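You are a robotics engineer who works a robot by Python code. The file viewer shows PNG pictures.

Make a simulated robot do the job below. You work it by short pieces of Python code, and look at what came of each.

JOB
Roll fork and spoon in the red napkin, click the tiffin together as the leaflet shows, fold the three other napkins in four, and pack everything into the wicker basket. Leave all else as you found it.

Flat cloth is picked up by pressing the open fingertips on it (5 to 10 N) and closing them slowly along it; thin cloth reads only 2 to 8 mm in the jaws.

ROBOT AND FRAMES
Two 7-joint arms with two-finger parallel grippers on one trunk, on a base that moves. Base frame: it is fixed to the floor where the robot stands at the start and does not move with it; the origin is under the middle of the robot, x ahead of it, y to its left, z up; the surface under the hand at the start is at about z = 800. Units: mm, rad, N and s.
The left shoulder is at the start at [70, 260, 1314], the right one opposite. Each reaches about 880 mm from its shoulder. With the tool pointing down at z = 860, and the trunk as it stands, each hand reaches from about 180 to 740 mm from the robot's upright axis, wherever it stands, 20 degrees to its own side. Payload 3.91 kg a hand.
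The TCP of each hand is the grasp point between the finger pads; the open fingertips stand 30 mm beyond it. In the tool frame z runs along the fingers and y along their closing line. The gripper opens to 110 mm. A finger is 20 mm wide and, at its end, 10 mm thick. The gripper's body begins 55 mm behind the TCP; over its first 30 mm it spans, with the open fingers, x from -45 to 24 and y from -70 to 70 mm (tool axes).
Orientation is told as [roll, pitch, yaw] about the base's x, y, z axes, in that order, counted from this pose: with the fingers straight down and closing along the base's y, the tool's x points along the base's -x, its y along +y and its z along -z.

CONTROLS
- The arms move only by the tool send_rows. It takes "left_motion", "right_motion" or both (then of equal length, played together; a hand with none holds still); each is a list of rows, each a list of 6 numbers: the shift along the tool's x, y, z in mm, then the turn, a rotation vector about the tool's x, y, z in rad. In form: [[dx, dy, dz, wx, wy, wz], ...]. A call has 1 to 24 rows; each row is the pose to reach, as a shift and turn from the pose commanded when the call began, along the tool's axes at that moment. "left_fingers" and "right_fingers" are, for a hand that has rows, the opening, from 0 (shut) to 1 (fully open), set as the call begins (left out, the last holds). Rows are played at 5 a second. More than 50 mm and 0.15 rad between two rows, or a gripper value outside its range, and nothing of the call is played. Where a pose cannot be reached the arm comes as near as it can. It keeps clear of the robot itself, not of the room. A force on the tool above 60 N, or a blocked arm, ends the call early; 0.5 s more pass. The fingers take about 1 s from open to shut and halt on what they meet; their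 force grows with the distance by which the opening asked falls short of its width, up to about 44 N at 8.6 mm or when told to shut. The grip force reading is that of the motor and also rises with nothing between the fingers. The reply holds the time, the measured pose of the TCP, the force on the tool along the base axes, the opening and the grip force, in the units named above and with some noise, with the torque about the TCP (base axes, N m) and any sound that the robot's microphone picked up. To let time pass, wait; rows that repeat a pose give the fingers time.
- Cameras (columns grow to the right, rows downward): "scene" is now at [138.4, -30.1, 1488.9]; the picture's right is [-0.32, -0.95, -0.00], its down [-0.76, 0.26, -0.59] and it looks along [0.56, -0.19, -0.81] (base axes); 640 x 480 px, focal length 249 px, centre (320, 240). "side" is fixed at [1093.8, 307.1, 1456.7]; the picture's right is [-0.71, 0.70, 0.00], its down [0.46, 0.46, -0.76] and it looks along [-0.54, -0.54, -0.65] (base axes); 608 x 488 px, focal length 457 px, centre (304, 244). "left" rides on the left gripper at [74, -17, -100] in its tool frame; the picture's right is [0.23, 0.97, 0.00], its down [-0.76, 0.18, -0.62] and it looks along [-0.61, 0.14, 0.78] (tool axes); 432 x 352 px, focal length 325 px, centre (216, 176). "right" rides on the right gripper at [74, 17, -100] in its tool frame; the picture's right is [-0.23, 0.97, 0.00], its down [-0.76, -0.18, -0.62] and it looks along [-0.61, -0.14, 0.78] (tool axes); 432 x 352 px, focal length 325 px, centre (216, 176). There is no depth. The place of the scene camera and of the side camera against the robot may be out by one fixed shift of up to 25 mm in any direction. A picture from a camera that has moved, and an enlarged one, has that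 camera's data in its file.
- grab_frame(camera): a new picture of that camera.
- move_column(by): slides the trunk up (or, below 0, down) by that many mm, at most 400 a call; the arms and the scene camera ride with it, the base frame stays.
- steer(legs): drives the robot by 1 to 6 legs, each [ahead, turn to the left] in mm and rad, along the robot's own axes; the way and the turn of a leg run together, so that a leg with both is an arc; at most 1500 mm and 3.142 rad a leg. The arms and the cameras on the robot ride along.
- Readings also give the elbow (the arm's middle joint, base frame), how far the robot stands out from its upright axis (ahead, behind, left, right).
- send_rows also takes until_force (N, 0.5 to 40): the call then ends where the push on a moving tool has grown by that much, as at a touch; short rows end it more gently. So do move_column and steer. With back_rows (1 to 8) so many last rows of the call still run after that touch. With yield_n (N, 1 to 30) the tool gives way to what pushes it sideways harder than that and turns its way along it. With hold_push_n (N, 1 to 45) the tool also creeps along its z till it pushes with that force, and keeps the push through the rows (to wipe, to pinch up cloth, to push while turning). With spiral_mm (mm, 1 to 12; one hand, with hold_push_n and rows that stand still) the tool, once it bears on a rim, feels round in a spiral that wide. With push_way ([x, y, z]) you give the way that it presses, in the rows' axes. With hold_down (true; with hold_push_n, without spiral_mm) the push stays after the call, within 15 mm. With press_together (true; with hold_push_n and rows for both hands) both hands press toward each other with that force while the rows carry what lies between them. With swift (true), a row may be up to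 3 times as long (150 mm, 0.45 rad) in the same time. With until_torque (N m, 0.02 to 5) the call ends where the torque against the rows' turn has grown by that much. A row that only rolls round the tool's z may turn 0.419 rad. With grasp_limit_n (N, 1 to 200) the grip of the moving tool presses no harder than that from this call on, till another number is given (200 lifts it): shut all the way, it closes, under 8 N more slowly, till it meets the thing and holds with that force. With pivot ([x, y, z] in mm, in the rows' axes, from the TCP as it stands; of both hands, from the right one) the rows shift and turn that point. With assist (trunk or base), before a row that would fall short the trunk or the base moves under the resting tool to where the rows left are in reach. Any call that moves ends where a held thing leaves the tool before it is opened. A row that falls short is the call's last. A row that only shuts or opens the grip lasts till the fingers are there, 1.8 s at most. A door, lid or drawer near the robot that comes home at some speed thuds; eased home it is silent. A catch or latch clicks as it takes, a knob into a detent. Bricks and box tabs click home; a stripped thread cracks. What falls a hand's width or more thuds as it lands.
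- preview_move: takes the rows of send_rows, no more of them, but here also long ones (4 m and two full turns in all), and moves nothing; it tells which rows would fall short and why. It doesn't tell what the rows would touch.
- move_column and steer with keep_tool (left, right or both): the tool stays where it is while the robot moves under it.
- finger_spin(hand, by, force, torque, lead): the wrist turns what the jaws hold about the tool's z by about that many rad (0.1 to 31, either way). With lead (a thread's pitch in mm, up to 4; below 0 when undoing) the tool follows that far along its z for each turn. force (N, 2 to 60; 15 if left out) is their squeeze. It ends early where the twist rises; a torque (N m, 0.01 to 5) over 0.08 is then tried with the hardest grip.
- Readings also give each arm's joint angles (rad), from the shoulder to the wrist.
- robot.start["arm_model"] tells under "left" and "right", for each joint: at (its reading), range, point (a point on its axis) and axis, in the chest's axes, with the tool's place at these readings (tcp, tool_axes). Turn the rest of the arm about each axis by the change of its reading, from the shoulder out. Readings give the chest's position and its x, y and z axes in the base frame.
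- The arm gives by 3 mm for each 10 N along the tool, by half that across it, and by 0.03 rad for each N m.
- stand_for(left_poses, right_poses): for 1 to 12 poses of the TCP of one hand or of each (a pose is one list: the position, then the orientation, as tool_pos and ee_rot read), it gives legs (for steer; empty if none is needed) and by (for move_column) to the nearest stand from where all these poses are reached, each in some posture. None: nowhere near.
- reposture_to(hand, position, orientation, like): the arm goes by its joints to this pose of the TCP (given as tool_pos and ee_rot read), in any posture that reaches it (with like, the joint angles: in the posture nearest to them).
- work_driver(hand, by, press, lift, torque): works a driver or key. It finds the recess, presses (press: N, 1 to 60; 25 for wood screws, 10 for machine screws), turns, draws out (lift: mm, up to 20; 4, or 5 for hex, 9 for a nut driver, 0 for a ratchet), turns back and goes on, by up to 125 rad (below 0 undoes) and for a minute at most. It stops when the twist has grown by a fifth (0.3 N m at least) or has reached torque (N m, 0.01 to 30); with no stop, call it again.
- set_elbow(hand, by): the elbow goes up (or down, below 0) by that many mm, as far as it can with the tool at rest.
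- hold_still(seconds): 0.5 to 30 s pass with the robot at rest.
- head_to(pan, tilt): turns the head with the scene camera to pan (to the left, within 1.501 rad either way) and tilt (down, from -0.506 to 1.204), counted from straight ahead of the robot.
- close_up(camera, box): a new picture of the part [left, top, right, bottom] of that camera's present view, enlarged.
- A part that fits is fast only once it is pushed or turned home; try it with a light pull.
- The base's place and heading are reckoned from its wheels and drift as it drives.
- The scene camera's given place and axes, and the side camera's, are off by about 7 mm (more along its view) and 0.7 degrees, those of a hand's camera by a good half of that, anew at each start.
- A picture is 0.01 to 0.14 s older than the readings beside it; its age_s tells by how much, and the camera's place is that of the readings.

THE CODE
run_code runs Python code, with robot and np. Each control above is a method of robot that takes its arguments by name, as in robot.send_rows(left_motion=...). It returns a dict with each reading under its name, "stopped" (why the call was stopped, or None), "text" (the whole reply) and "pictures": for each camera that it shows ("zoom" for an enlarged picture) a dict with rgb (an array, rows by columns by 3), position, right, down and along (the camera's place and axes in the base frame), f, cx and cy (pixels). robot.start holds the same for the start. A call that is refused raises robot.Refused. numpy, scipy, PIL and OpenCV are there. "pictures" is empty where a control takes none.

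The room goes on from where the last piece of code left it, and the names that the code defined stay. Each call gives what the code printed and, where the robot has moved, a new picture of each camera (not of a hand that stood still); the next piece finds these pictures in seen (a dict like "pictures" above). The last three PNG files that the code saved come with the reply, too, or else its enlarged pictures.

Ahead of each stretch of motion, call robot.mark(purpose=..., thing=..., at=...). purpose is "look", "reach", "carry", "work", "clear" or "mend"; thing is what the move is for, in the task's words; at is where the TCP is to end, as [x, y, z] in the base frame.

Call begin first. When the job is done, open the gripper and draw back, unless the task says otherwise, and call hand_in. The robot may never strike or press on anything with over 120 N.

Request:
begin()

```text
The code runs in /workdir/runs/start0.
time: 0.0
left_tool_pos: [625.8, 94.7, 1056.3]
left_ee_rot: [0.0, 0.0, 0.0]
left_contact_force: [0.0, 0.0, 0.0]
left_ft_torque: [0.0, 0.0, 0.0]
left_opening: 110.0
left_grip_force: 0.0
left_joint angles: [1.768, 0.037, -2.037, 1.089, -1.246, 0.386, 2.639]
left_elbow: [445.0, 247.0, 1375.0]
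right_tool_pos: [420.1, -297.4, 1004.5]
right_ee_rot: [0.0, 0.0, 0.0]
right_contact_force: [0.0, 0.0, 0.0]
right_ft_torque: [0.0, 0.0, 0.0]
right_opening: 110.0
right_grip_force: 0.0
right_joint angles: [1.58, 0.822, -1.761, 2.178, -1.415, -0.099, 2.92]
right_elbow: [350.0, -516.0, 1311.0]
trunk travel left (down, up): [-824.0, 116.0]
robot x, y, heading: [-1.5, 1.8, 0.0]
stands out: [680.0, 280.0, 330.0, 590.0]
chest position: [0.3, -0.2, 1314.0]
chest axes: [[1.0, 0.0, -0.0002], [0.0, 1.0, 0.0001], [0.0002, -0.0001, 1.0]]
head pan, tilt: [-0.326, 0.939]
at 0 s; pictures: scene, right, left, side
```

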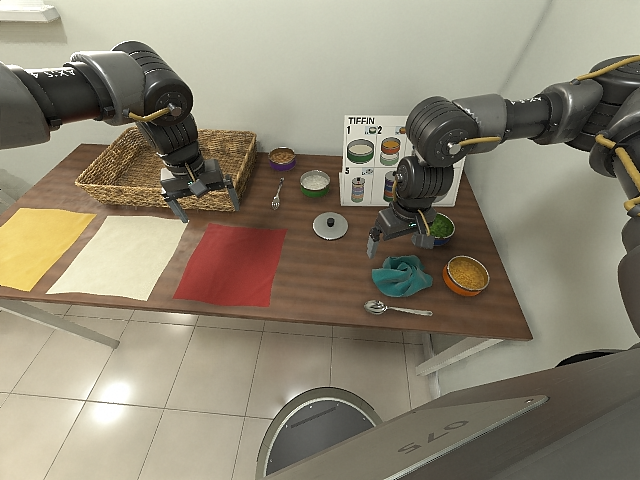

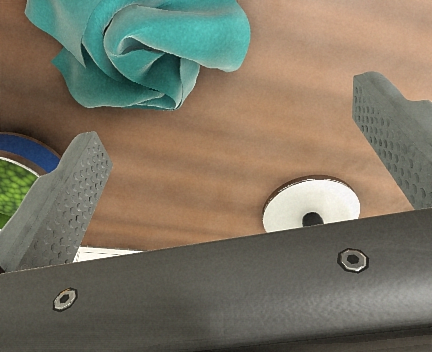

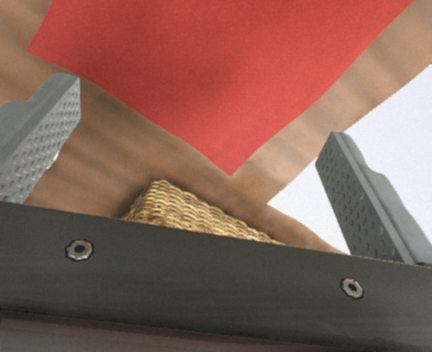

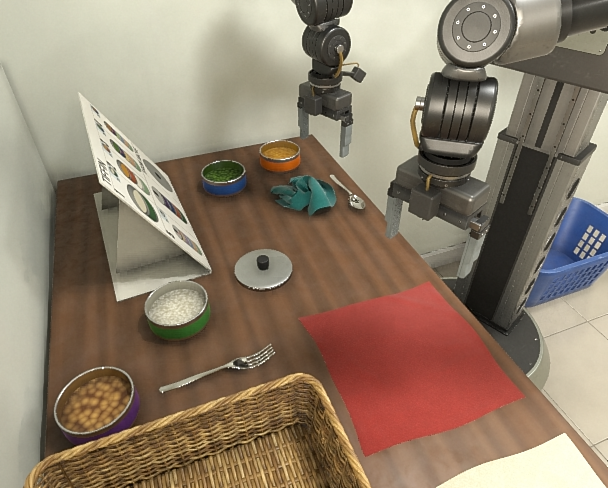

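```python
from PIL import Image
import json
print({k:(v if k not in('pictures',) else list(v.keys())) for k,v in robot.start.items()})
def save(p,name,scale=1):
    im=Image.fromarray(p['rgb'])
    if scale!=1: im=im.resize((int(im.width*scale),int(im.height*scale)),Image.LANCZOS)
    im.save(name)
r=robot.close_up(camera='scene',box=[335,105,475,210]); save(r['pictures']['zoom'],'a.png'); print(r['pictures']['zoom']['rgb'].shape)
r=robot.close_up(camera='side',box=[60,80,260,300]); save(r['pictures']['zoom'],'b.png')
r=robot.close_up(camera='scene',box=[0,110,280,320]); save(r['pictures']['zoom'],'c.png')
```

```text
{'stopped': None, 'text': 'time: 0.0\nleft_tool_pos: [625.8, 94.7, 1056.3]\nleft_ee_rot: [0.0, 0.0, 0.0]\nleft_contact_force: [0.0, 0.0, 0.0]\nleft_ft_torque: [0.0, 0.0, 0.0]\nleft_opening: 110.0\nleft_grip_force: 0.0\nleft_joint angles: [1.768, 0.037, -2.037, 1.089, -1.246, 0.386, 2.639]\nleft_elbow: [445.0, 247.0, 1375.0]\nright_tool_pos: [420.1, -297.4, 1004.5]\nright_ee_rot: [0.0, 0.0, 0.0]\nright_contact_force: [0.0, 0.0, 0.0]\nright_ft_torque: [0.0, 0.0, 0.0]\nright_opening: 110.0\nright_grip_force: 0.0\nright_joint angles: [1.58, 0.822, -1.761, 2.178, -1.415, -0.099, 2.92]\nright_elbow: [350.0, -516.0, 1311.0]\ntrunk travel left (down, up): [-824.0, 116.0]\nrobot x, y, heading: [-1.5, 1.8, 0.0]\nstands out: [680.0, 280.0, 330.0, 590.0]\nchest position: [0.3, -0.2, 1314.0]\nchest axes: [[1.0, 0.0, -0.0002], [0.0, 1.0, 0.0001], [0.0002, -0.0001, 1.0]]\nhead pan, tilt: [-0.326, 0.939]', 'time': 0.0, 'left_tool_pos': [625.8, 94.7, 1056.3], 'left_ee_rot': [0.0, 0.0, 0.0], 'left_contact_force': [0.0, 0.0, 0.0], 'left_ft_torque': [0.0, 0.0, 0.0], 'left_opening': 110.0, 'left_grip_force': 0.0, 'left_joint angles': [1.768, 0.037, -2.037, 1.089, -1.246, 0.386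, 2.639], 'left_elbow': [445.0, 247.0, 1375.0], 'right_tool_pos': [420.1, -297.4, 1004.5], 'right_ee_rot': [0.0, 0.0, 0.0], 'right_contact_force': [0.0, 0.0, 0.0], 'right_ft_torque': [0.0, 0.0, 0.0], 'right_opening': 110.0, 'right_grip_force': 0.0, 'right_joint angles': [1.58, 0.822, -1.761, 2.178, -1.415, -0.099, 2.92], 'right_elbow': [350.0, -516.0, 1311.0], 'trunk travel left (down, up)': [-824.0, 116.0], 'robot x, y, heading': [-1.5, 1.8, 0.0], 'stands out': [680.0, 280.0, 330.0, 590.0], 'chest position': [0.3, -0.2, 1314.0], 'chest axes': [[1.0, 0.0, -0.0002], [0.0, 1.0, 0.0001], [0.0002, -0.0001, 1.0]], 'head pan, tilt': [-0.326, 0.939], 'pictures': ['scene', 'right', 'left', 'side'], 'arm_model': {'left': {'at': [1.76872, 0.03735, -2.0375, 1.08874, -1.24704, 0.38537, 2.63859], 'range': [[-1.15192, 2.96706], [-0.40143, 2.56563], [-2.56563, 2.56563], [0.03491, 2.51327], [-1.46608, 1.46608], [-2.00713, 2.00713], [-3.00197, 3.00197]], 'point': [[69.7, 188.0, 0.1], [69.7, 260.3, 0.1], [181.0, 264.6, 22.4], [444.2, 246.8, 61.0], [599.8, 81.2, 4.4], [625.3, 95.2, -67.4], [625.3, 95.1, -122.4]], 'axis': [[0.0, -1.0, 0.0001], [-0.1968, 0.0001, 0.9805], [-0.9798, -0.0375, -0.1966], [0.1592, 0.4496, -0.879], [-0.8119, -0.447, -0.3757], [-0.4819, 0.8762, -0.0011], [-0.0002, 0.0011, 1.0]], 'slides': [False, False, False, False, False, False, False], 'tcp': [625.4, 95.0, -257.4], 'tool_axes': [[-1.0, 0.0002, -0.0002], [0.0002, 1.0, -0.0011], [0.0002, -0.0011, -1.0]]}, 'right': {'at': [1.57952, 0.82153, -1.76139, 2.17782, -1.41581, -0.10036, 2.91959], 'range': [[-1.15192, 2.96706], [-0.40143, 2.56563], [-2.56563, 2.56563], [0.03491, 2.51327], [-1.46608, 1.46608], [-2.00713, 2.00713], [-3.00197, 3.00197]], 'point': [[69.7, -187.6, 0.1], [69.7, -260.0, 0.1], [147.1, -343.1, 0.8],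 [349.8, -516.3, -3.2], [427.1, -298.7, -42.0], [419.5, -297.0, -119.2], [419.6, -297.0, -174.2]], 'axis': [[0.0, -1.0, 0.0001], [0.0089, -0.0001, -1.0], [0.6811, -0.7321, 0.0061], [0.13, 0.1292, 0.9831], [0.9705, -0.2198, -0.0995], [0.2208, 0.9753, -0.0004], [0.0006, -0.0005, -1.0]], 'slides': [False, False, False, False, False, False, False], 'tcp': [419.6, -297.1, -309.2], 'tool_axes': [[-1.0, 0.0007, -0.0006], [0.0007, 1.0, -0.0005], [0.0006, -0.0005, -1.0]]}}}
(480, 640, 3)
at 0 s; pictures: a.png, b.png, c.png
```

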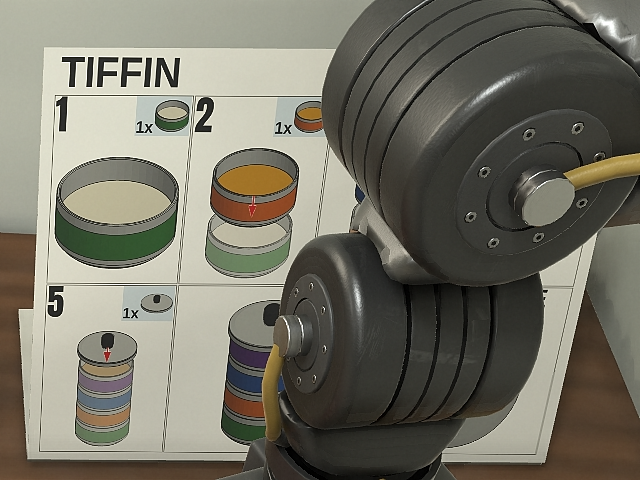

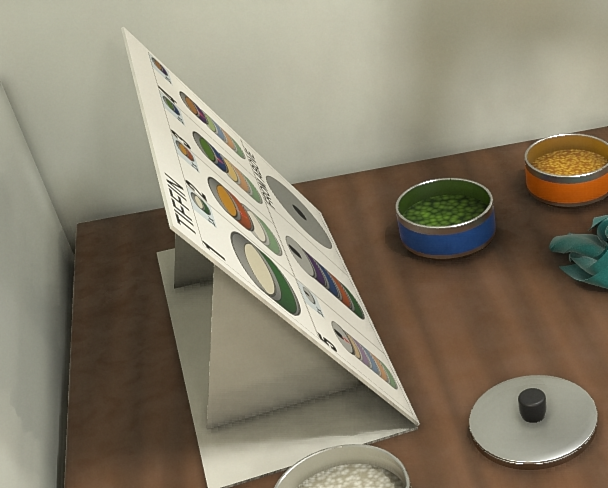

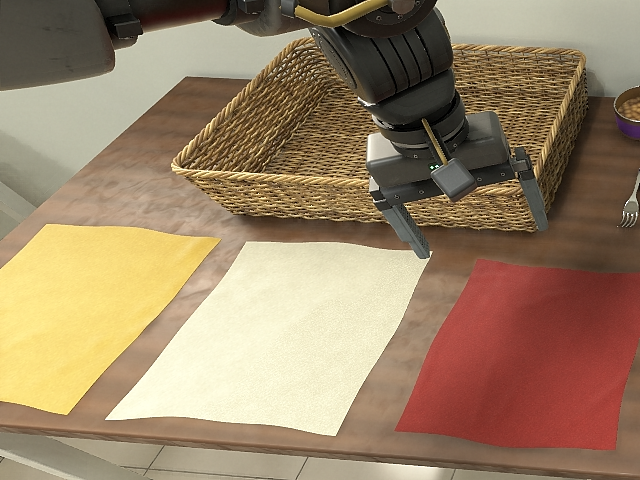

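```python
import cv2
from scipy.spatial.transform import Rotation as Rot
np.set_printoptions(precision=1,suppress=True,linewidth=160)
def ray(p,u,v):
    d=np.array(p['along'])+np.array(p['right'])*(u-p['cx'])/p['f']+np.array(p['down'])*(v-p['cy'])/p['f']
    return np.array(p['position'],float),d/np.linalg.norm(d)
def onz(p,u,v,z=800):
    o,d=ray(p,u,v); return o+d*(z-o[2])/d[2]
def proj(p,X):
    X=np.array(X,float)-np.array(p['position']); z=X@np.array(p['along'])
    return np.stack([p['cx']+p['f']*(X@np.array(p['right']))/z,p['cy']+p['f']*(X@np.array(p['down']))/z],-1)
def tri(*obs):
    A=np.zeros((3,3));b=np.zeros(3);R=[]
    for p,u,v in obs:
        o,d=ray(p,u,v);M=np.eye(3)-np.outer(d,d);A+=M;b+=M@o;R.append((o,M))
    X=np.linalg.solve(A,b)
    return X,[round(float(np.linalg.norm(M@(X-o))),1) for o,M in R]
def zoom(cam,box):
    return robot.close_up(camera=cam,box=box)['pictures']['zoom']
def grab(cam):
    return robot.grab_frame(camera=cam)['pictures'][cam]
def ortho(p,xr,yr,z=800,s=1.0,name=None,grid=50):
    # top view: up = +x, left = +y
    xs=np.arange(xr[1],xr[0],-1/s); ys=np.arange(yr[1],yr[0],-1/s)
    Y,X=np.meshgrid(ys,xs); P=np.stack([X,Y,np.full_like(X,z)],-1)
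    uv=proj(p,P).astype(np.float32)
    im=cv2.remap(np.ascontiguousarray(p['rgb']),uv[...,0],uv[...,1],cv2.INTER_CUBIC)
    if grid:
        im=im.copy(); ov=im.copy()
        for x in range(int(np.ceil(xr[0]/grid)*grid),int(xr[1])+1,grid):
            r=int((xr[1]-x)*s); cv2.line(ov,(0,r),(im.shape[1],r),(0,255,255),1)
        for y in range(int(np.ceil(yr[0]/grid)*grid),int(yr[1])+1,grid):
            c=int((yr[1]-y)*s); cv2.line(ov,(c,0),(c,im.shape[0]),(0,255,255),1)
        im=cv2.addWeighted(ov,0.35,im,0.65,0)
        for x in range(int(np.ceil(xr[0]/grid)*grid),int(xr[1])+1,grid):
            r=int((xr[1]-x)*s); cv2.putText(im,str(x),(2,r-2),0,0.4,(255,255,255),1)
        for y in range(int(np.ceil(yr[0]/grid)*grid),int(yr[1])+1,grid):
            c=int((yr[1]-y)*s); cv2.putText(im,str(y),(c+2,12),0,0.4,(255,255,255),1)
    if name: Image.fromarray(im).save(name)
    return im
S0=robot.start['pictures']
for k,p in S0.items(): print(k,{a:b for a,b in p.items() if a!='rgb'})
ortho(S0['scene'],(200,1000),(-700,900),name='a.png',s=0.9)
ortho(S0['side'],(200,1000),(-700,400),name='b.png',s=0.9)
```

```text
scene {'position': array([ 138.4,  -30.1, 1488.9]), 'right': array([-0.3, -0.9, -0. ]), 'down': array([-0.8,  0.3, -0.6]), 'along': array([ 0.6, -0.2, -0.8]), 'f': 248.7, 'cx': 320.0, 'cy': 240.0, 'age_s': 0.038}
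right {'position': array([ 346.7, -279.2, 1103.9]), 'right': array([ 0.2,  1. , -0. ]), 'down': array([ 0.8, -0.2,  0.6]), 'along': array([ 0.6, -0.1, -0.8]), 'f': 325.0, 'cx': 216.0, 'cy': 176.0, 'age_s': 0.046}
left {'position': array([ 553.1,   76.8, 1155.5]), 'right': array([-0.2,  1. , -0. ]), 'down': array([0.8, 0.2, 0.6]), 'along': array([ 0.6,  0.1, -0.8]), 'f': 325.0, 'cx': 216.0, 'cy': 176.0, 'age_s': 0.044}
side {'position': array([1093.8,  307.1, 1456.7]), 'right': array([-0.7,  0.7,  0. ]), 'down': array([ 0.5,  0.5, -0.8]), 'along': array([-0.5, -0.5, -0.6]), 'f': 456.6, 'cx': 304.0, 'cy': 244.0, 'age_s': 0.091}
at 0 s; pictures: a.png, b.png
```

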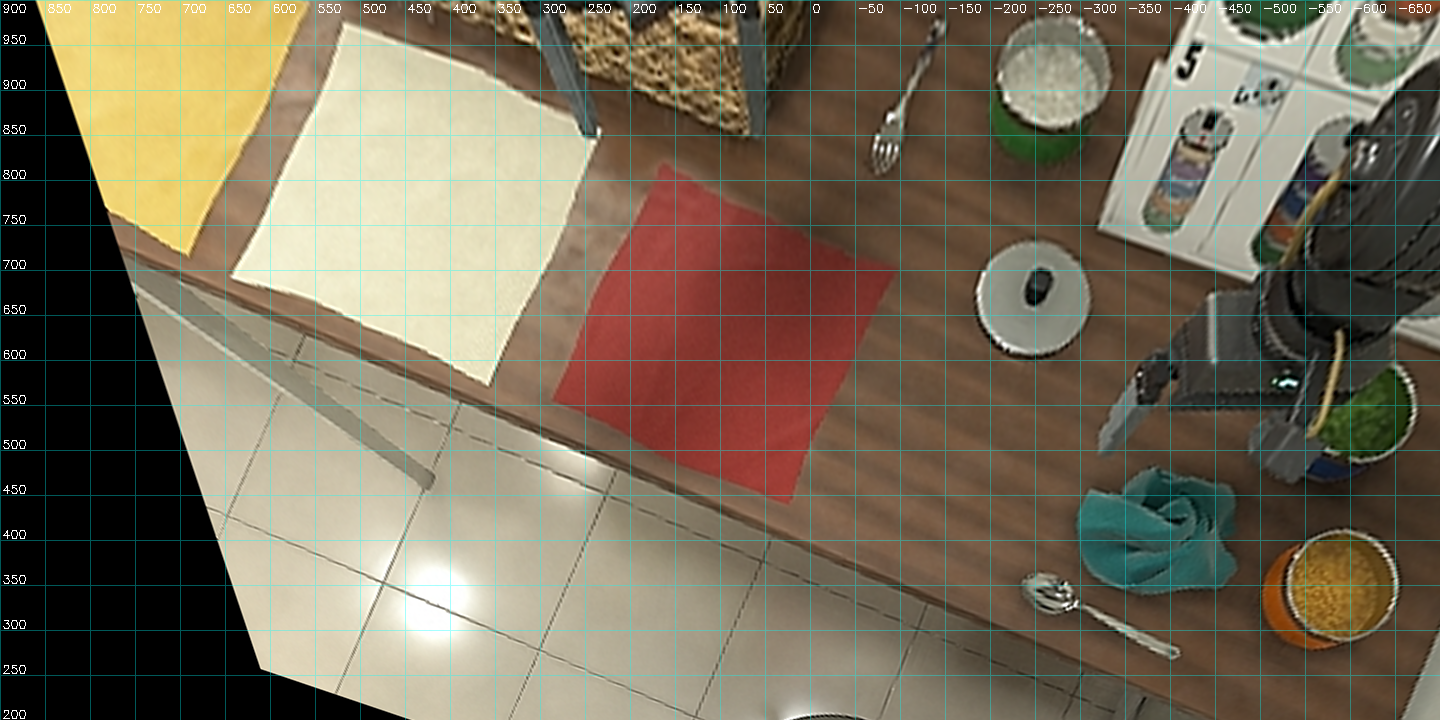

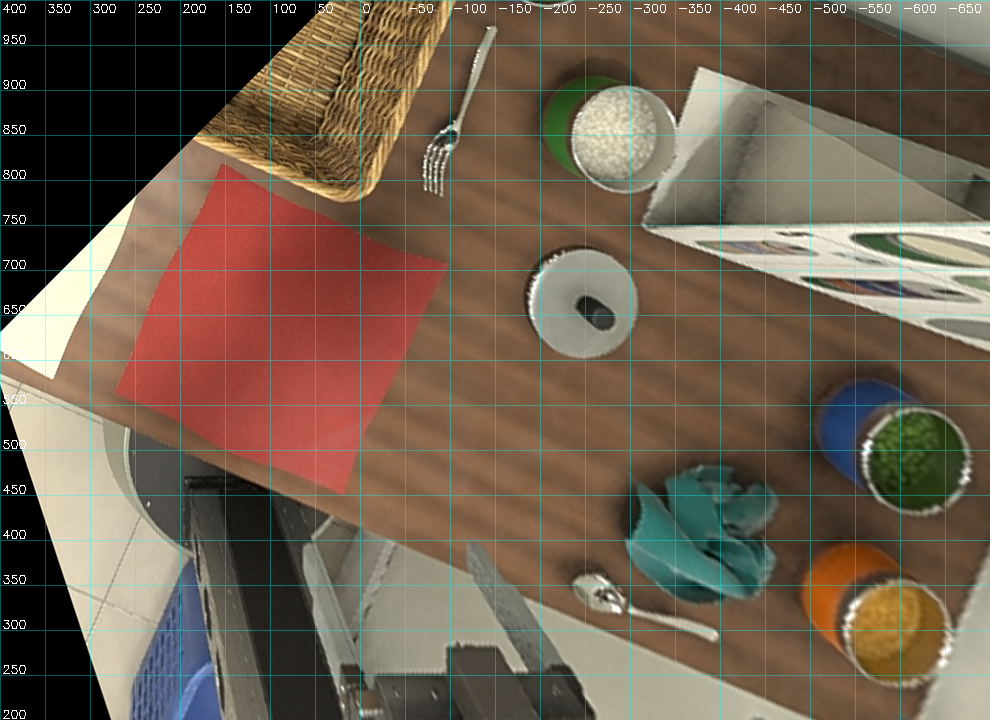

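```python
Z={}
Z['s_gp']=zoom('scene',[255,135,362,215]); save(Z['s_gp'],'a.png',1.5)
Z['s_ob']=zoom('scene',[355,205,505,325]); save(Z['s_ob'],'b.png',1.5)
Z['d_g']=zoom('side',[130,235,300,365]); save(Z['d_g'],'c.png',1.5)
for k,p in Z.items(): print(k,p['rgb'].shape,p['f'],p['cx'],p['cy'],p['along'])
```

```text
s_gp (480, 640, 3) 1487.4 388.8 628.8 [ 0.6 -0.2 -0.8]
s_ob (480, 640, 3) 994.7 -120.0 140.0 [ 0.6 -0.2 -0.8]
d_g (488, 608, 3) 1633.0 622.3 43.7 [-0.5 -0.5 -0.6]
at 0 s; pictures: a.png, b.png, c.png
```

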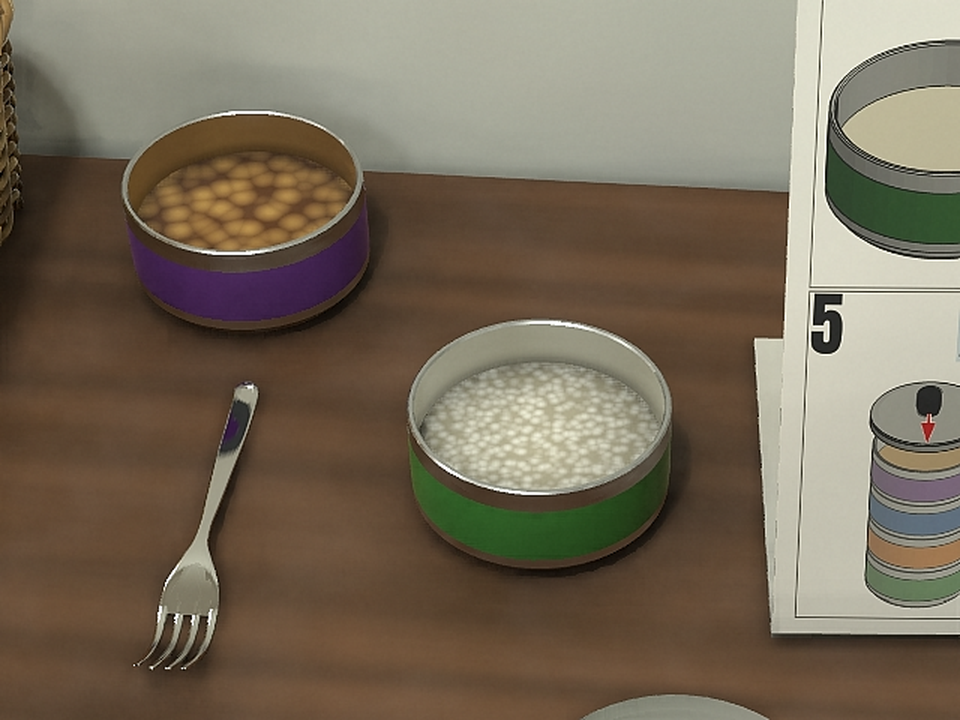

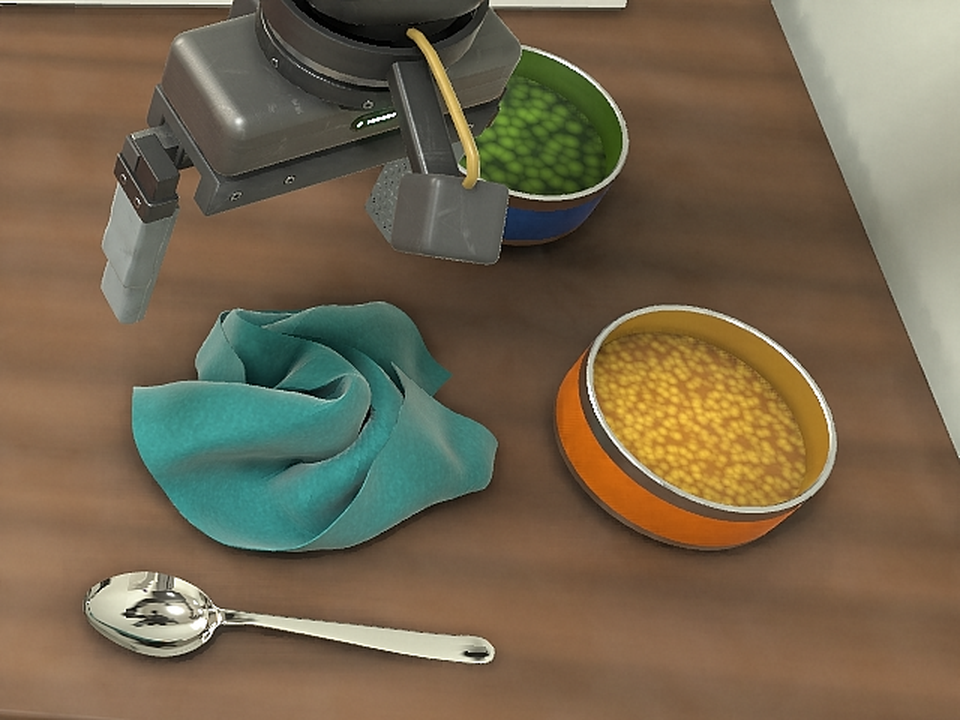

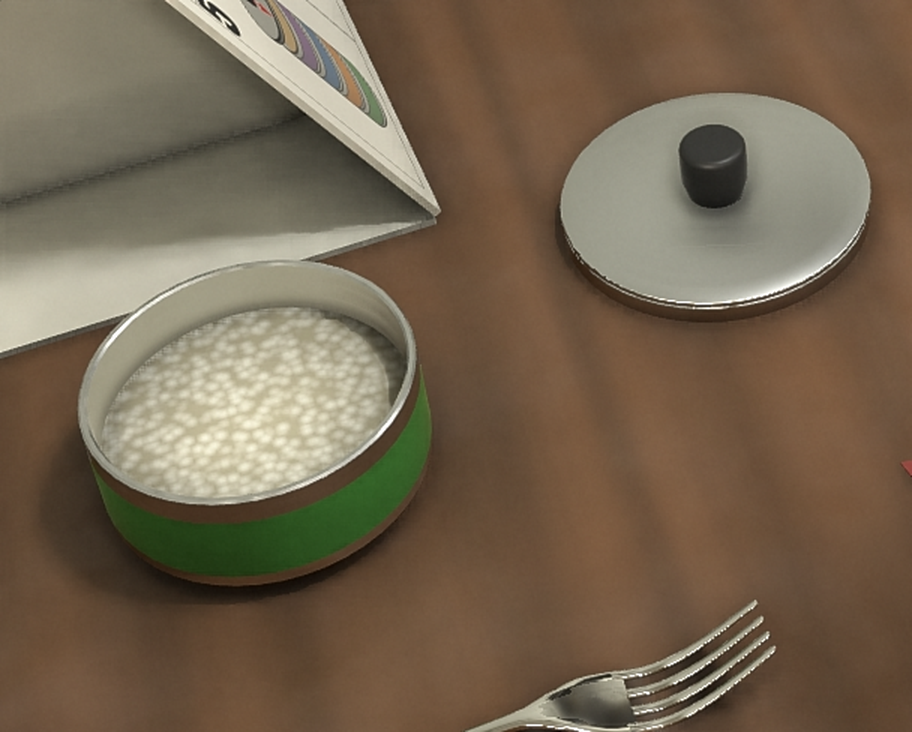

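```python
def tiles(cam,box,n=(2,2)):
    l,t,r,b=box; out=[]
    for i in range(n[0]):
        for j in range(n[1]):
            w=(r-l)/n[0];h=(b-t)/n[1]
            bx=[max(0,l+i*w-2),max(0,t+j*h-2),l+(i+1)*w+2,t+(j+1)*h+2]
            W,H={'scene':(640,480),'side':(608,488),'left':(432,352),'right':(432,352)}[cam]
            bx[2]=min(W,bx[2]);bx[3]=min(H,bx[3])
            out.append(zoom(cam,[int(round(x)) for x in bx]))
    return out
TH=np.radians(-22.0)
def T2B(a,b,z=800):
    # table coords: a into table, b to the left
    a=np.asarray(a,float);b=np.asarray(b,float)
    return np.stack([a*np.cos(TH)-b*np.sin(TH),a*np.sin(TH)+b*np.cos(TH),np.zeros_like(a)+z],-1)
def B2T(X):
    X=np.asarray(X,float)
    return np.stack([X[...,0]*np.cos(TH)+X[...,1]*np.sin(TH),-X[...,0]*np.sin(TH)+X[...,1]*np.cos(TH),X[...,2]],-1)
def orthoT(ps,ar,br,z=800,s=1.0,name=None,grid=50):
    if isinstance(ps,dict): ps=[ps]
    xs=ar[1]-np.arange(int((ar[1]-ar[0])*s))/s; ys=br[1]-np.arange(int((br[1]-br[0])*s))/s
    Y,X=np.meshgrid(ys,xs); P=T2B(X,Y,z)
    im=np.zeros(X.shape+(3,),np.uint8)
    for p in ps:
        uv=(proj(p,P)-0.5).astype(np.float32); H,W=p['rgb'].shape[:2]
        dep=(P-np.array(p['position']))@np.array(p['along'])
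        m=(uv[...,0]>=1)&(uv[...,0]<W-2)&(uv[...,1]>=1)&(uv[...,1]<H-2)&(dep>0)
        t=cv2.remap(np.ascontiguousarray(p['rgb']),uv[...,0],uv[...,1],cv2.INTER_CUBIC)
        im[m]=t[m]
    raw=im.copy()
    if grid:
        ov=im.copy()
        xg=range(int(np.ceil(ar[0]/grid)*grid),int(ar[1])+1,grid); yg=range(int(np.ceil(br[0]/grid)*grid),int(br[1])+1,grid)
        for x in xg:
            r=int(round((ar[1]-x)*s)); cv2.line(ov,(0,r),(im.shape[1],r),(0,255,255),1)
        for y in yg:
            c=int(round((br[1]-y)*s)); cv2.line(ov,(c,0),(c,im.shape[0]),(0,255,255),1)
        im=cv2.addWeighted(ov,0.3,im,0.7,0)
        for x in xg:
            r=int((ar[1]-x)*s); cv2.putText(im,str(x),(2,r-2),0,0.4,(255,255,255),1)
        for y in yg:
            c=int((br[1]-y)*s); cv2.putText(im,str(y),(c+2,12),0,0.4,(255,255,255),1)
    if name: Image.fromarray(im).save(name)
    return raw
SC0=tiles('scene',[0,100,560,360],(4,2)); SD0=tiles('side',[0,100,608,488],(3,2))
orthoT(SC0,(300,1250),(-650,1400),s=0.8,name='a.png')
orthoT(SD0,(300,1250),(-650,750),s=0.9,name='b.png');
```

```text
at 0 s; pictures: a.png, b.png
```

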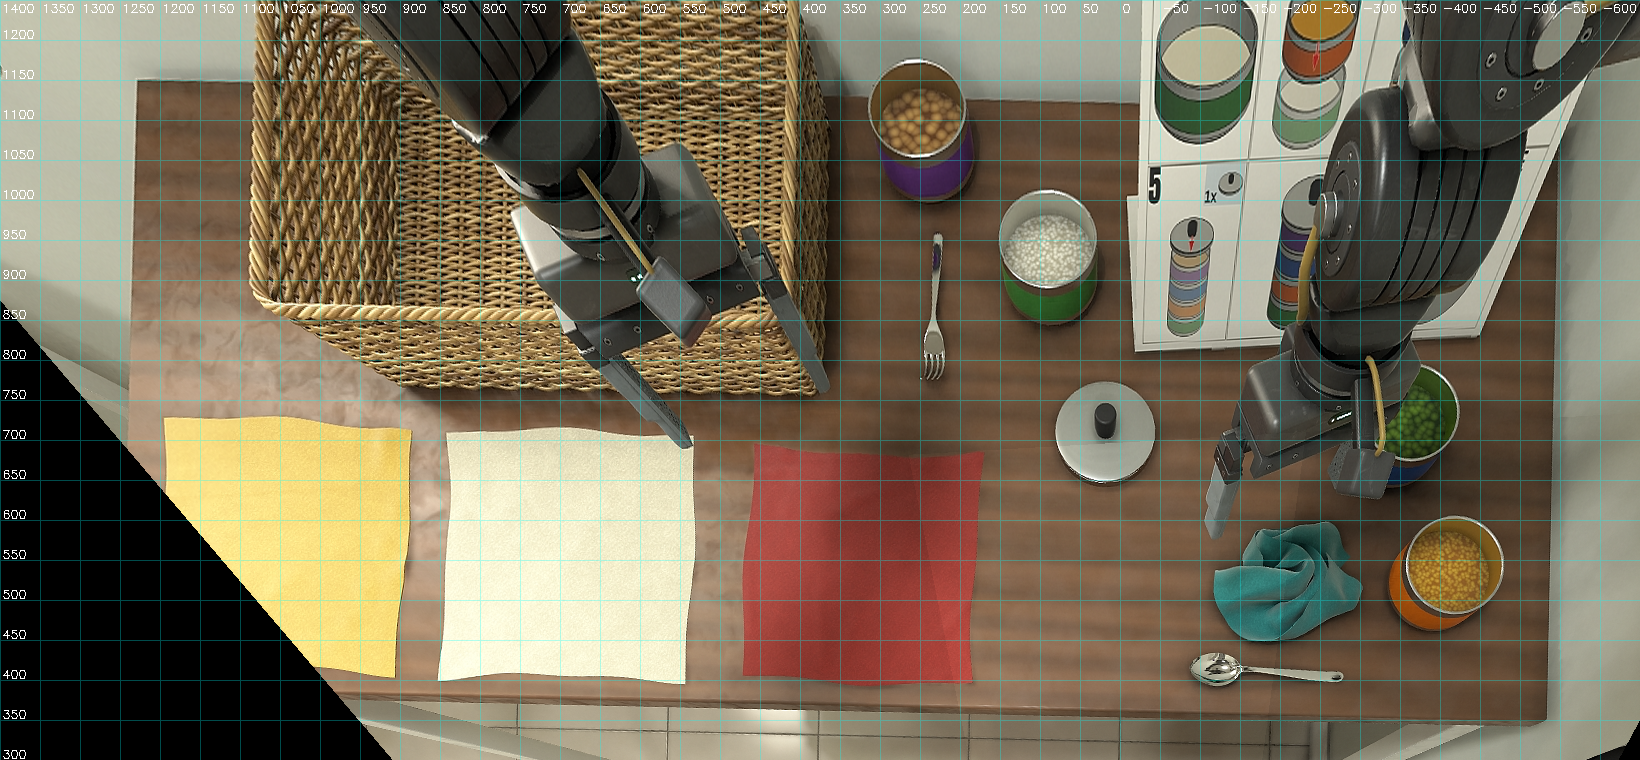

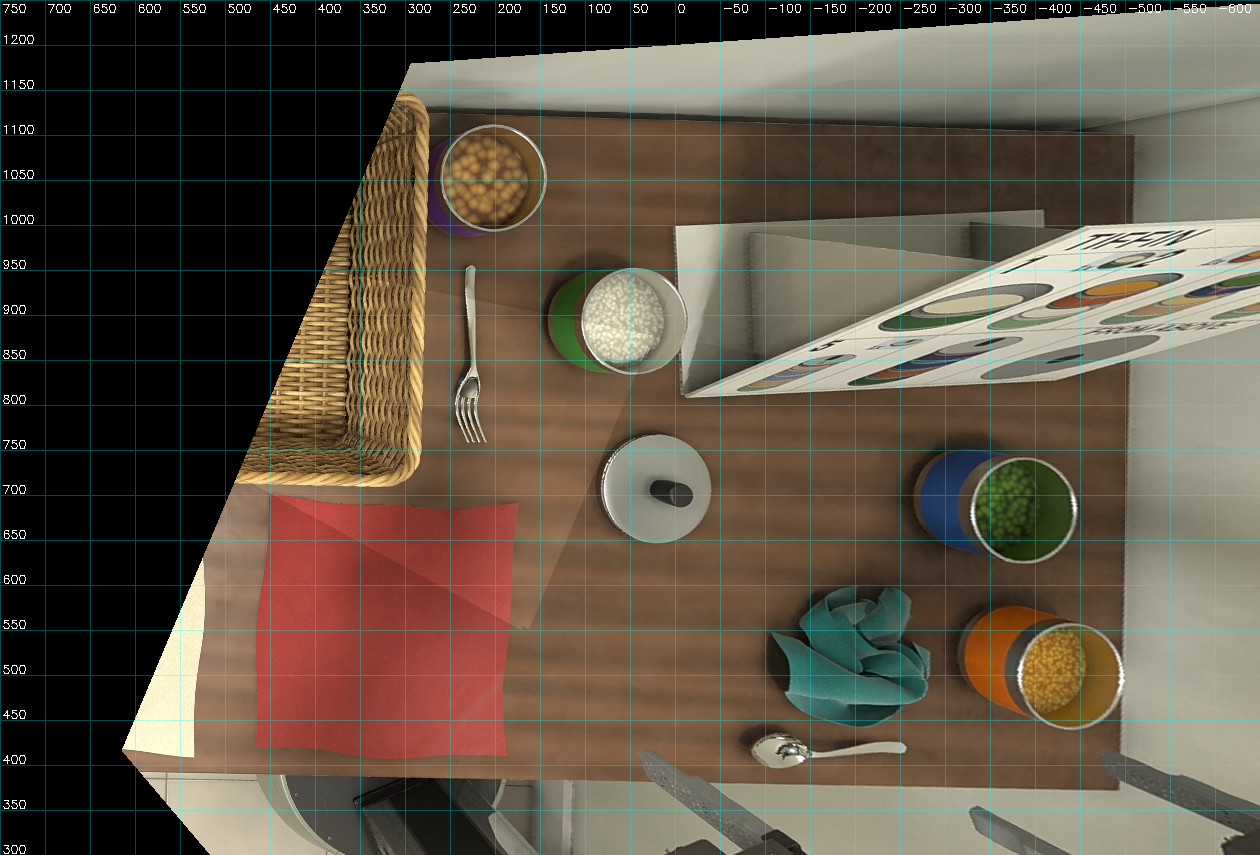

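```python
Z['d_lh']=zoom('side',[360,140,510,290]); save(Z['d_lh'],'a.png',1.5)
Z['d_rh']=zoom('side',[270,50,400,170]); save(Z['d_rh'],'b.png',1.5)
Z['d_teal']=zoom('side',[262,155,372,235]); save(Z['d_teal'],'c.png',1.5)
for k in['d_lh','d_rh','d_teal']: p=Z[k];print(k,p['rgb'].shape,p['f'],p['cx'],p['cy'])
p=S0['scene']
for uv in [(440,395),(437,372),(421,335),(445,400)]: print(B2T(onz(p,*uv,z=0)))
```

```text
d_lh (488, 608, 3) 1485.5 -122.2 338.3
d_rh (488, 608, 3) 1856.9 177.9 788.9
d_teal (488, 608, 3) 2523.8 232.1 514.8
[ 285.9 -579.9    0. ]
[ 391.1 -587.7    0. ]
[ 580.  -537.2    0. ]
[ 265.6 -600.2    0. ]
at 0 s; pictures: a.png, b.png, c.png
```

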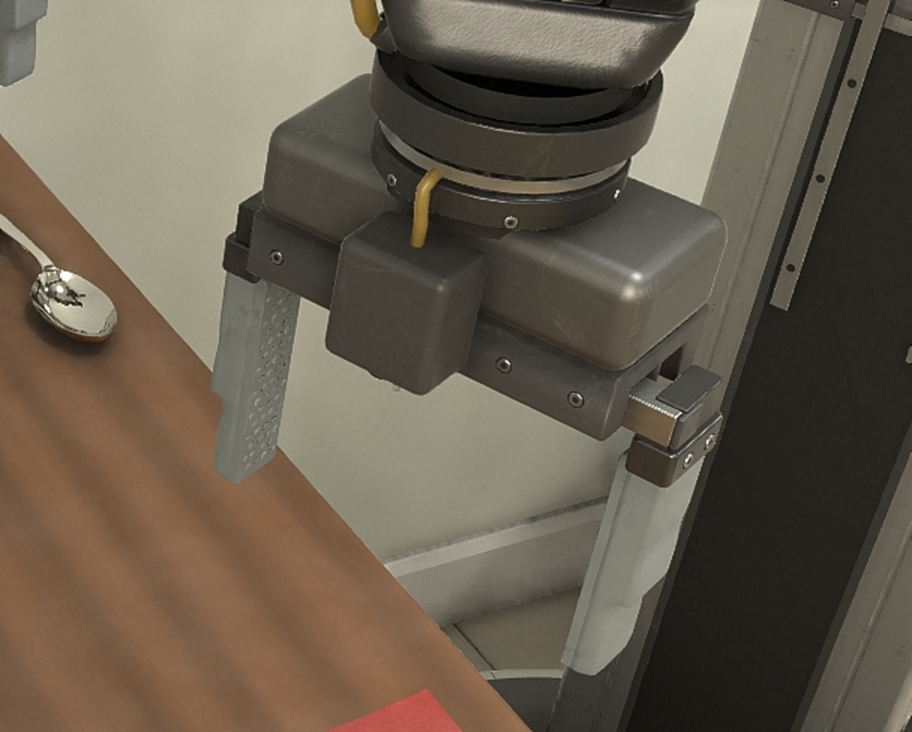

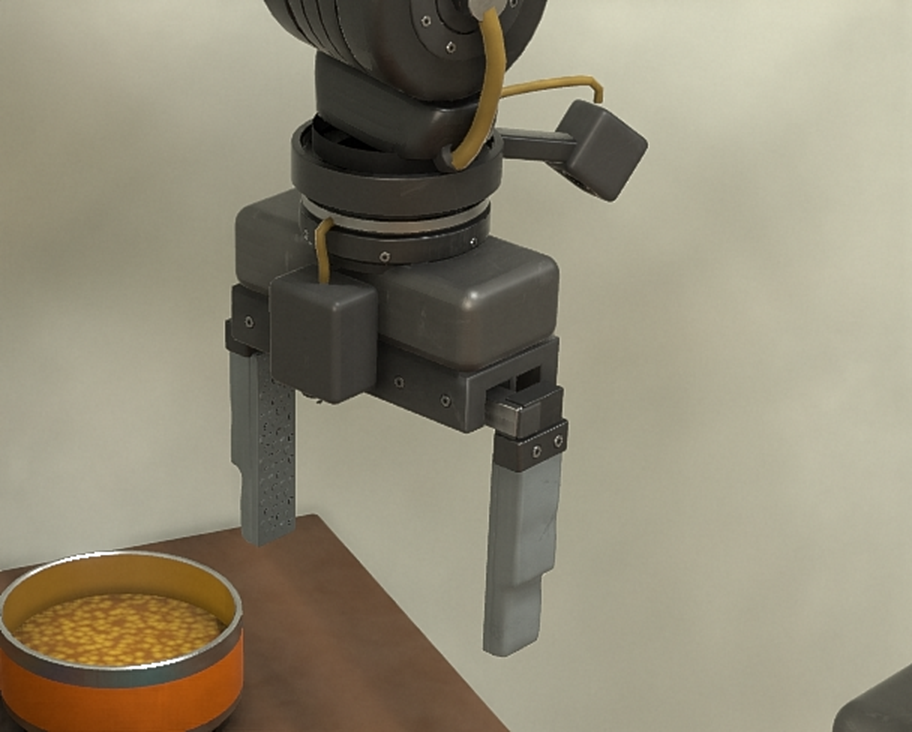

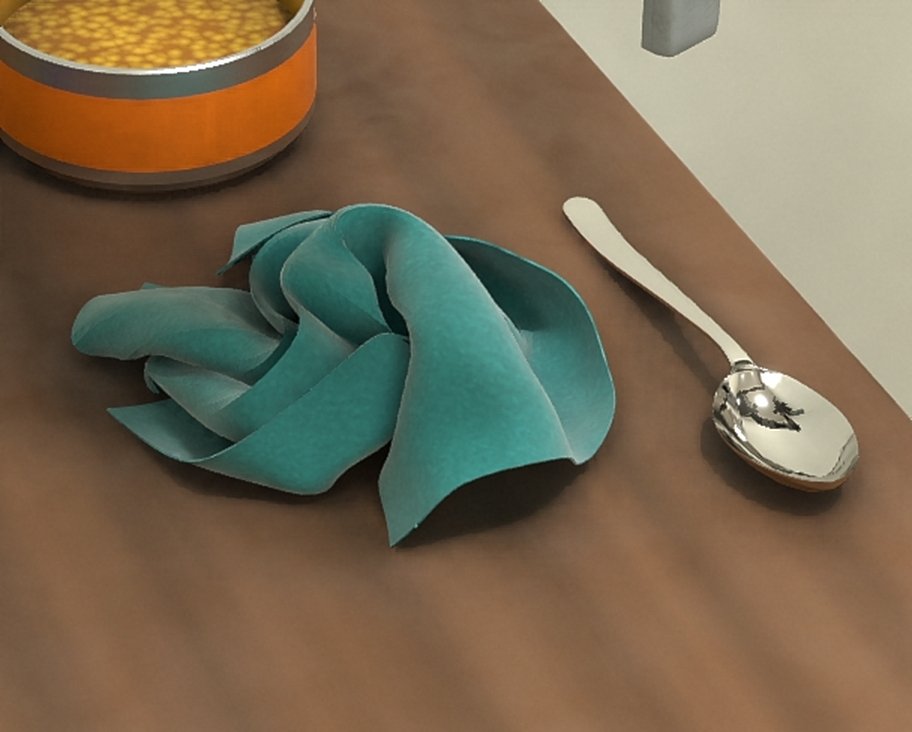

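```python
SZ={'scene':(640,480),'side':(608,488),'left':(432,352),'right':(432,352)}
def sheet(cam,P,pts,name,half=10,k=10,cols=5,labels=None):
    # crops (sharp) round given pixel positions; P is the plain picture of that camera. returns centres
    cells=[];W,H=SZ[cam]
    for i,(u,v) in enumerate(pts):
        w=W/6;h=H/6
        l=int(np.clip(u-w/2,0,W-w-1));t=int(np.clip(v-h/2,0,H-h-1))
        z=zoom(cam,[l,t,int(l+w)+1,int(t+h)+1]); sc=z['f']/P['f']
        g=(np.arange(2*half*k)+0.5)/k-half
        U,V=np.meshgrid(u+g,v+g)
        mx=((U-P['cx'])*sc+z['cx']-0.5).astype(np.float32); my=((V-P['cy'])*sc+z['cy']-0.5).astype(np.float32)
        c=cv2.remap(np.ascontiguousarray(z['rgb']),mx,my,cv2.INTER_CUBIC)
        m=half*k
        for a,b in[((m-14,m),(m-5,m)),((m+5,m),(m+14,m)),((m,m-14),(m,m-5)),((m,m+5),(m,m+14))]: cv2.line(c,a,b,(255,0,255),1)
        cv2.putText(c,(labels[i] if labels else str(i)),(3,14),0,0.5,(0,255,255),1)
        cv2.rectangle(c,(0,0),(2*m-1,2*m-1),(0,0,0),1)
        cells.append(c)
    while len(cells)%cols: cells.append(np.zeros_like(cells[0]))
    im=np.vstack([np.hstack(cells[i:i+cols]) for i in range(0,len(cells),cols)])
    Image.fromarray(im).save(name)
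L=np.array(robot.start['left_tool_pos']);R_=np.array(robot.start['right_tool_pos'])
tips={'LL':L+[0,60,-30],'LR':L+[0,-60,-30],'RL':R_+[0,60,-30],'RR':R_+[0,-60,-30]}
psc={'rFL':(209,223.5),'rFR':(286.5,229.5),'rNL':(173.5,298),'rNR':(269.5,306.5),'wNR':(147,301),'wFR':(189,220),'tNR':(533,338),'knob':(331,219.5),'spoon':(432.5,313.5),'fork':(282.5,177.5),'leaf':(341,205.5),'teal':(376,266)}
psd={'rFL':(365,456),'rFR':(299,319),'rNL':(523.5,397),'rNR':(430,282),'wNR':(566,433.5),'tNR':(312,135),'tFR':(58,181),'knob':(263.5,258),'spoon':(330.5,176),'fork':(159.5,389.5),'leaf':(211,272),'teal':(309,220.5)}
for k,X in tips.items():
    psd[k]=tuple(proj(S0['side'],X)); psc[k]=tuple(proj(S0['scene'],X))
sheet('scene',S0['scene'],list(psc.values()),'a.png',labels=list(psc),cols=6)
sheet('side',S0['side'],list(psd.values()),'b.png',labels=list(psd),cols=6)
ple={'rFL':(231,176),'rFR':(27,50),'wFR':(267,204),'tipL':(325,140),'tipR':(70,80)}
sheet('left',S0['left'],list(ple.values()),'c.png',labels=list(ple),half=20,k=5)
for k in('left','right'):
    X=L if k=='left' else R_
    print(k,[proj(S0[k],X+[sx*10,sy*55,-30]) for sy in(1,-1) for sx in(1,-1)])
```

```text
left [array([321.2, 167.2]), array([339.7, 133.4]), array([ 94.1, 122.2]), array([94.1, 80.4])]
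right [array([337.6, 123.6]), array([337.6,  82. ]), array([111.2, 167.5]), array([ 92.9, 133.8])]
at 0 s; pictures: a.png, b.png, c.png
```

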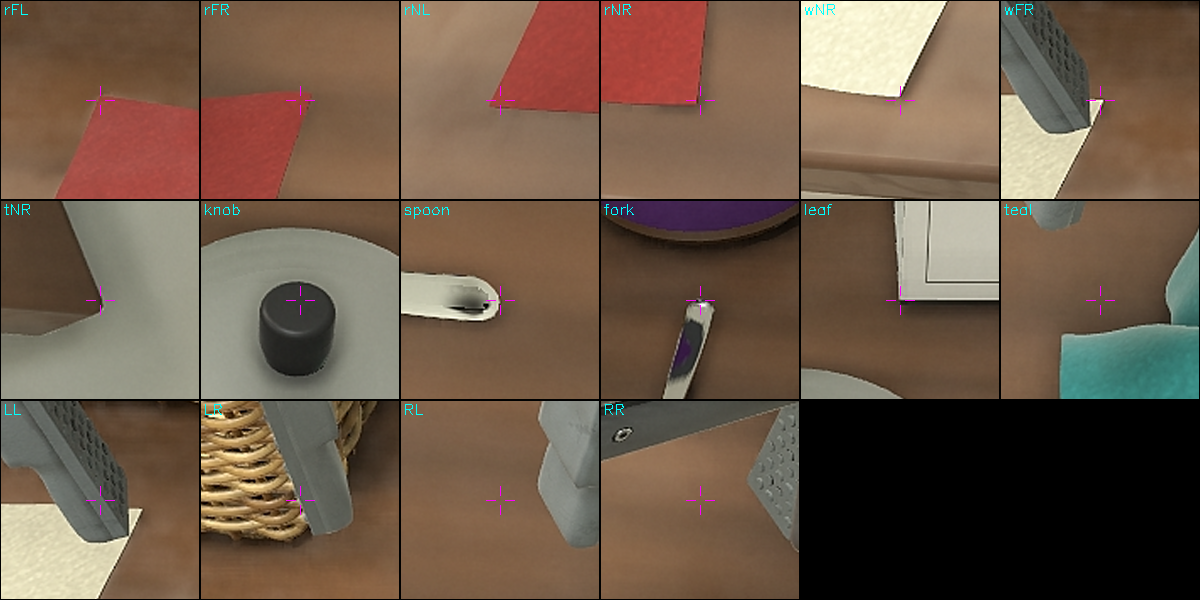

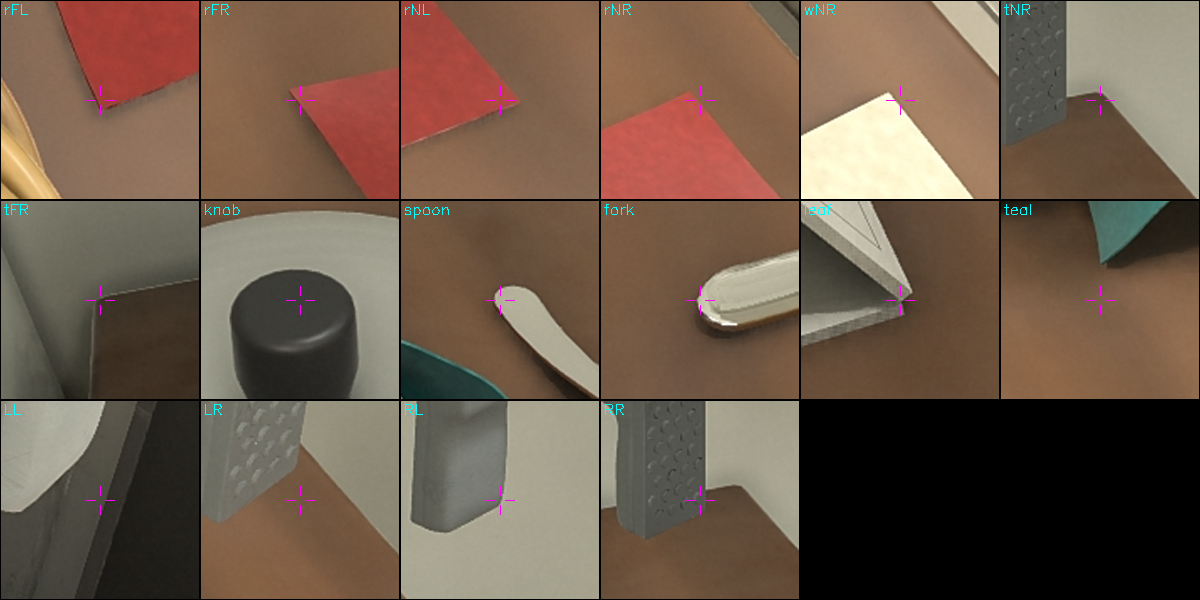

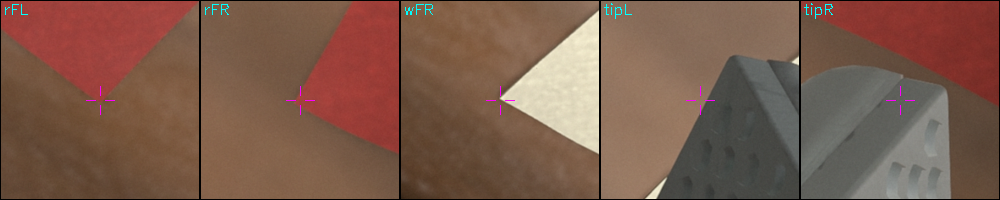

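```python
sheet('scene',S0['scene'],[tuple(np.array(psc['RL'])+[8,3]),tuple(np.array(psc['RR'])+[8,0])],'a.png',labels=['RL','RR'],cols=2,k=15)
sheet('side',S0['side'],[tuple(np.array(psd['LL'])+[-10,0]),tuple(np.array(psd['LR'])+[-6,0])],'b.png',labels=['LL','LR'],cols=2,k=15)
a=zoom('left',[0,40,160,170]);b=zoom('left',[272,90,432,220]);c=zoom('right',[0,90,160,220]);d=zoom('right',[272,40,432,170])
im=np.vstack([np.hstack([a['rgb'],b['rgb']]),np.hstack([c['rgb'],d['rgb']])]);Image.fromarray(im).resize((im.shape[1]*3//2,im.shape[0]*3//2),Image.LANCZOS).save('c.png')
FZ=[a,b,c,d]
print([(p['rgb'].shape,p['f'],p['cx'],p['cy']) for p in FZ]); print({k:np.round(psc[k],2).tolist() for k in tips},{k:np.round(psd[k],2).tolist() for k in tips})
```

```text
[((352, 432, 3), 877.6, 583.2, 367.7), ((352, 432, 3), 877.6, -151.2, 232.7), ((352, 432, 3), 877.6, 583.2, 232.7), ((352, 432, 3), 877.6, -151.2, 367.7)]
{'LL': [185.12, 219.11], 'LR': [234.57, 207.67], 'RL': [363.09, 254.21], 'RR': [406.08, 241.53]} {'LL': [471.33, 277.17], 'LR': [398.28, 236.85], 'RL': [348.28, 154.46], 'RR': [308.12, 135.74]}
at 0 s; pictures: a.png, b.png, c.png
```

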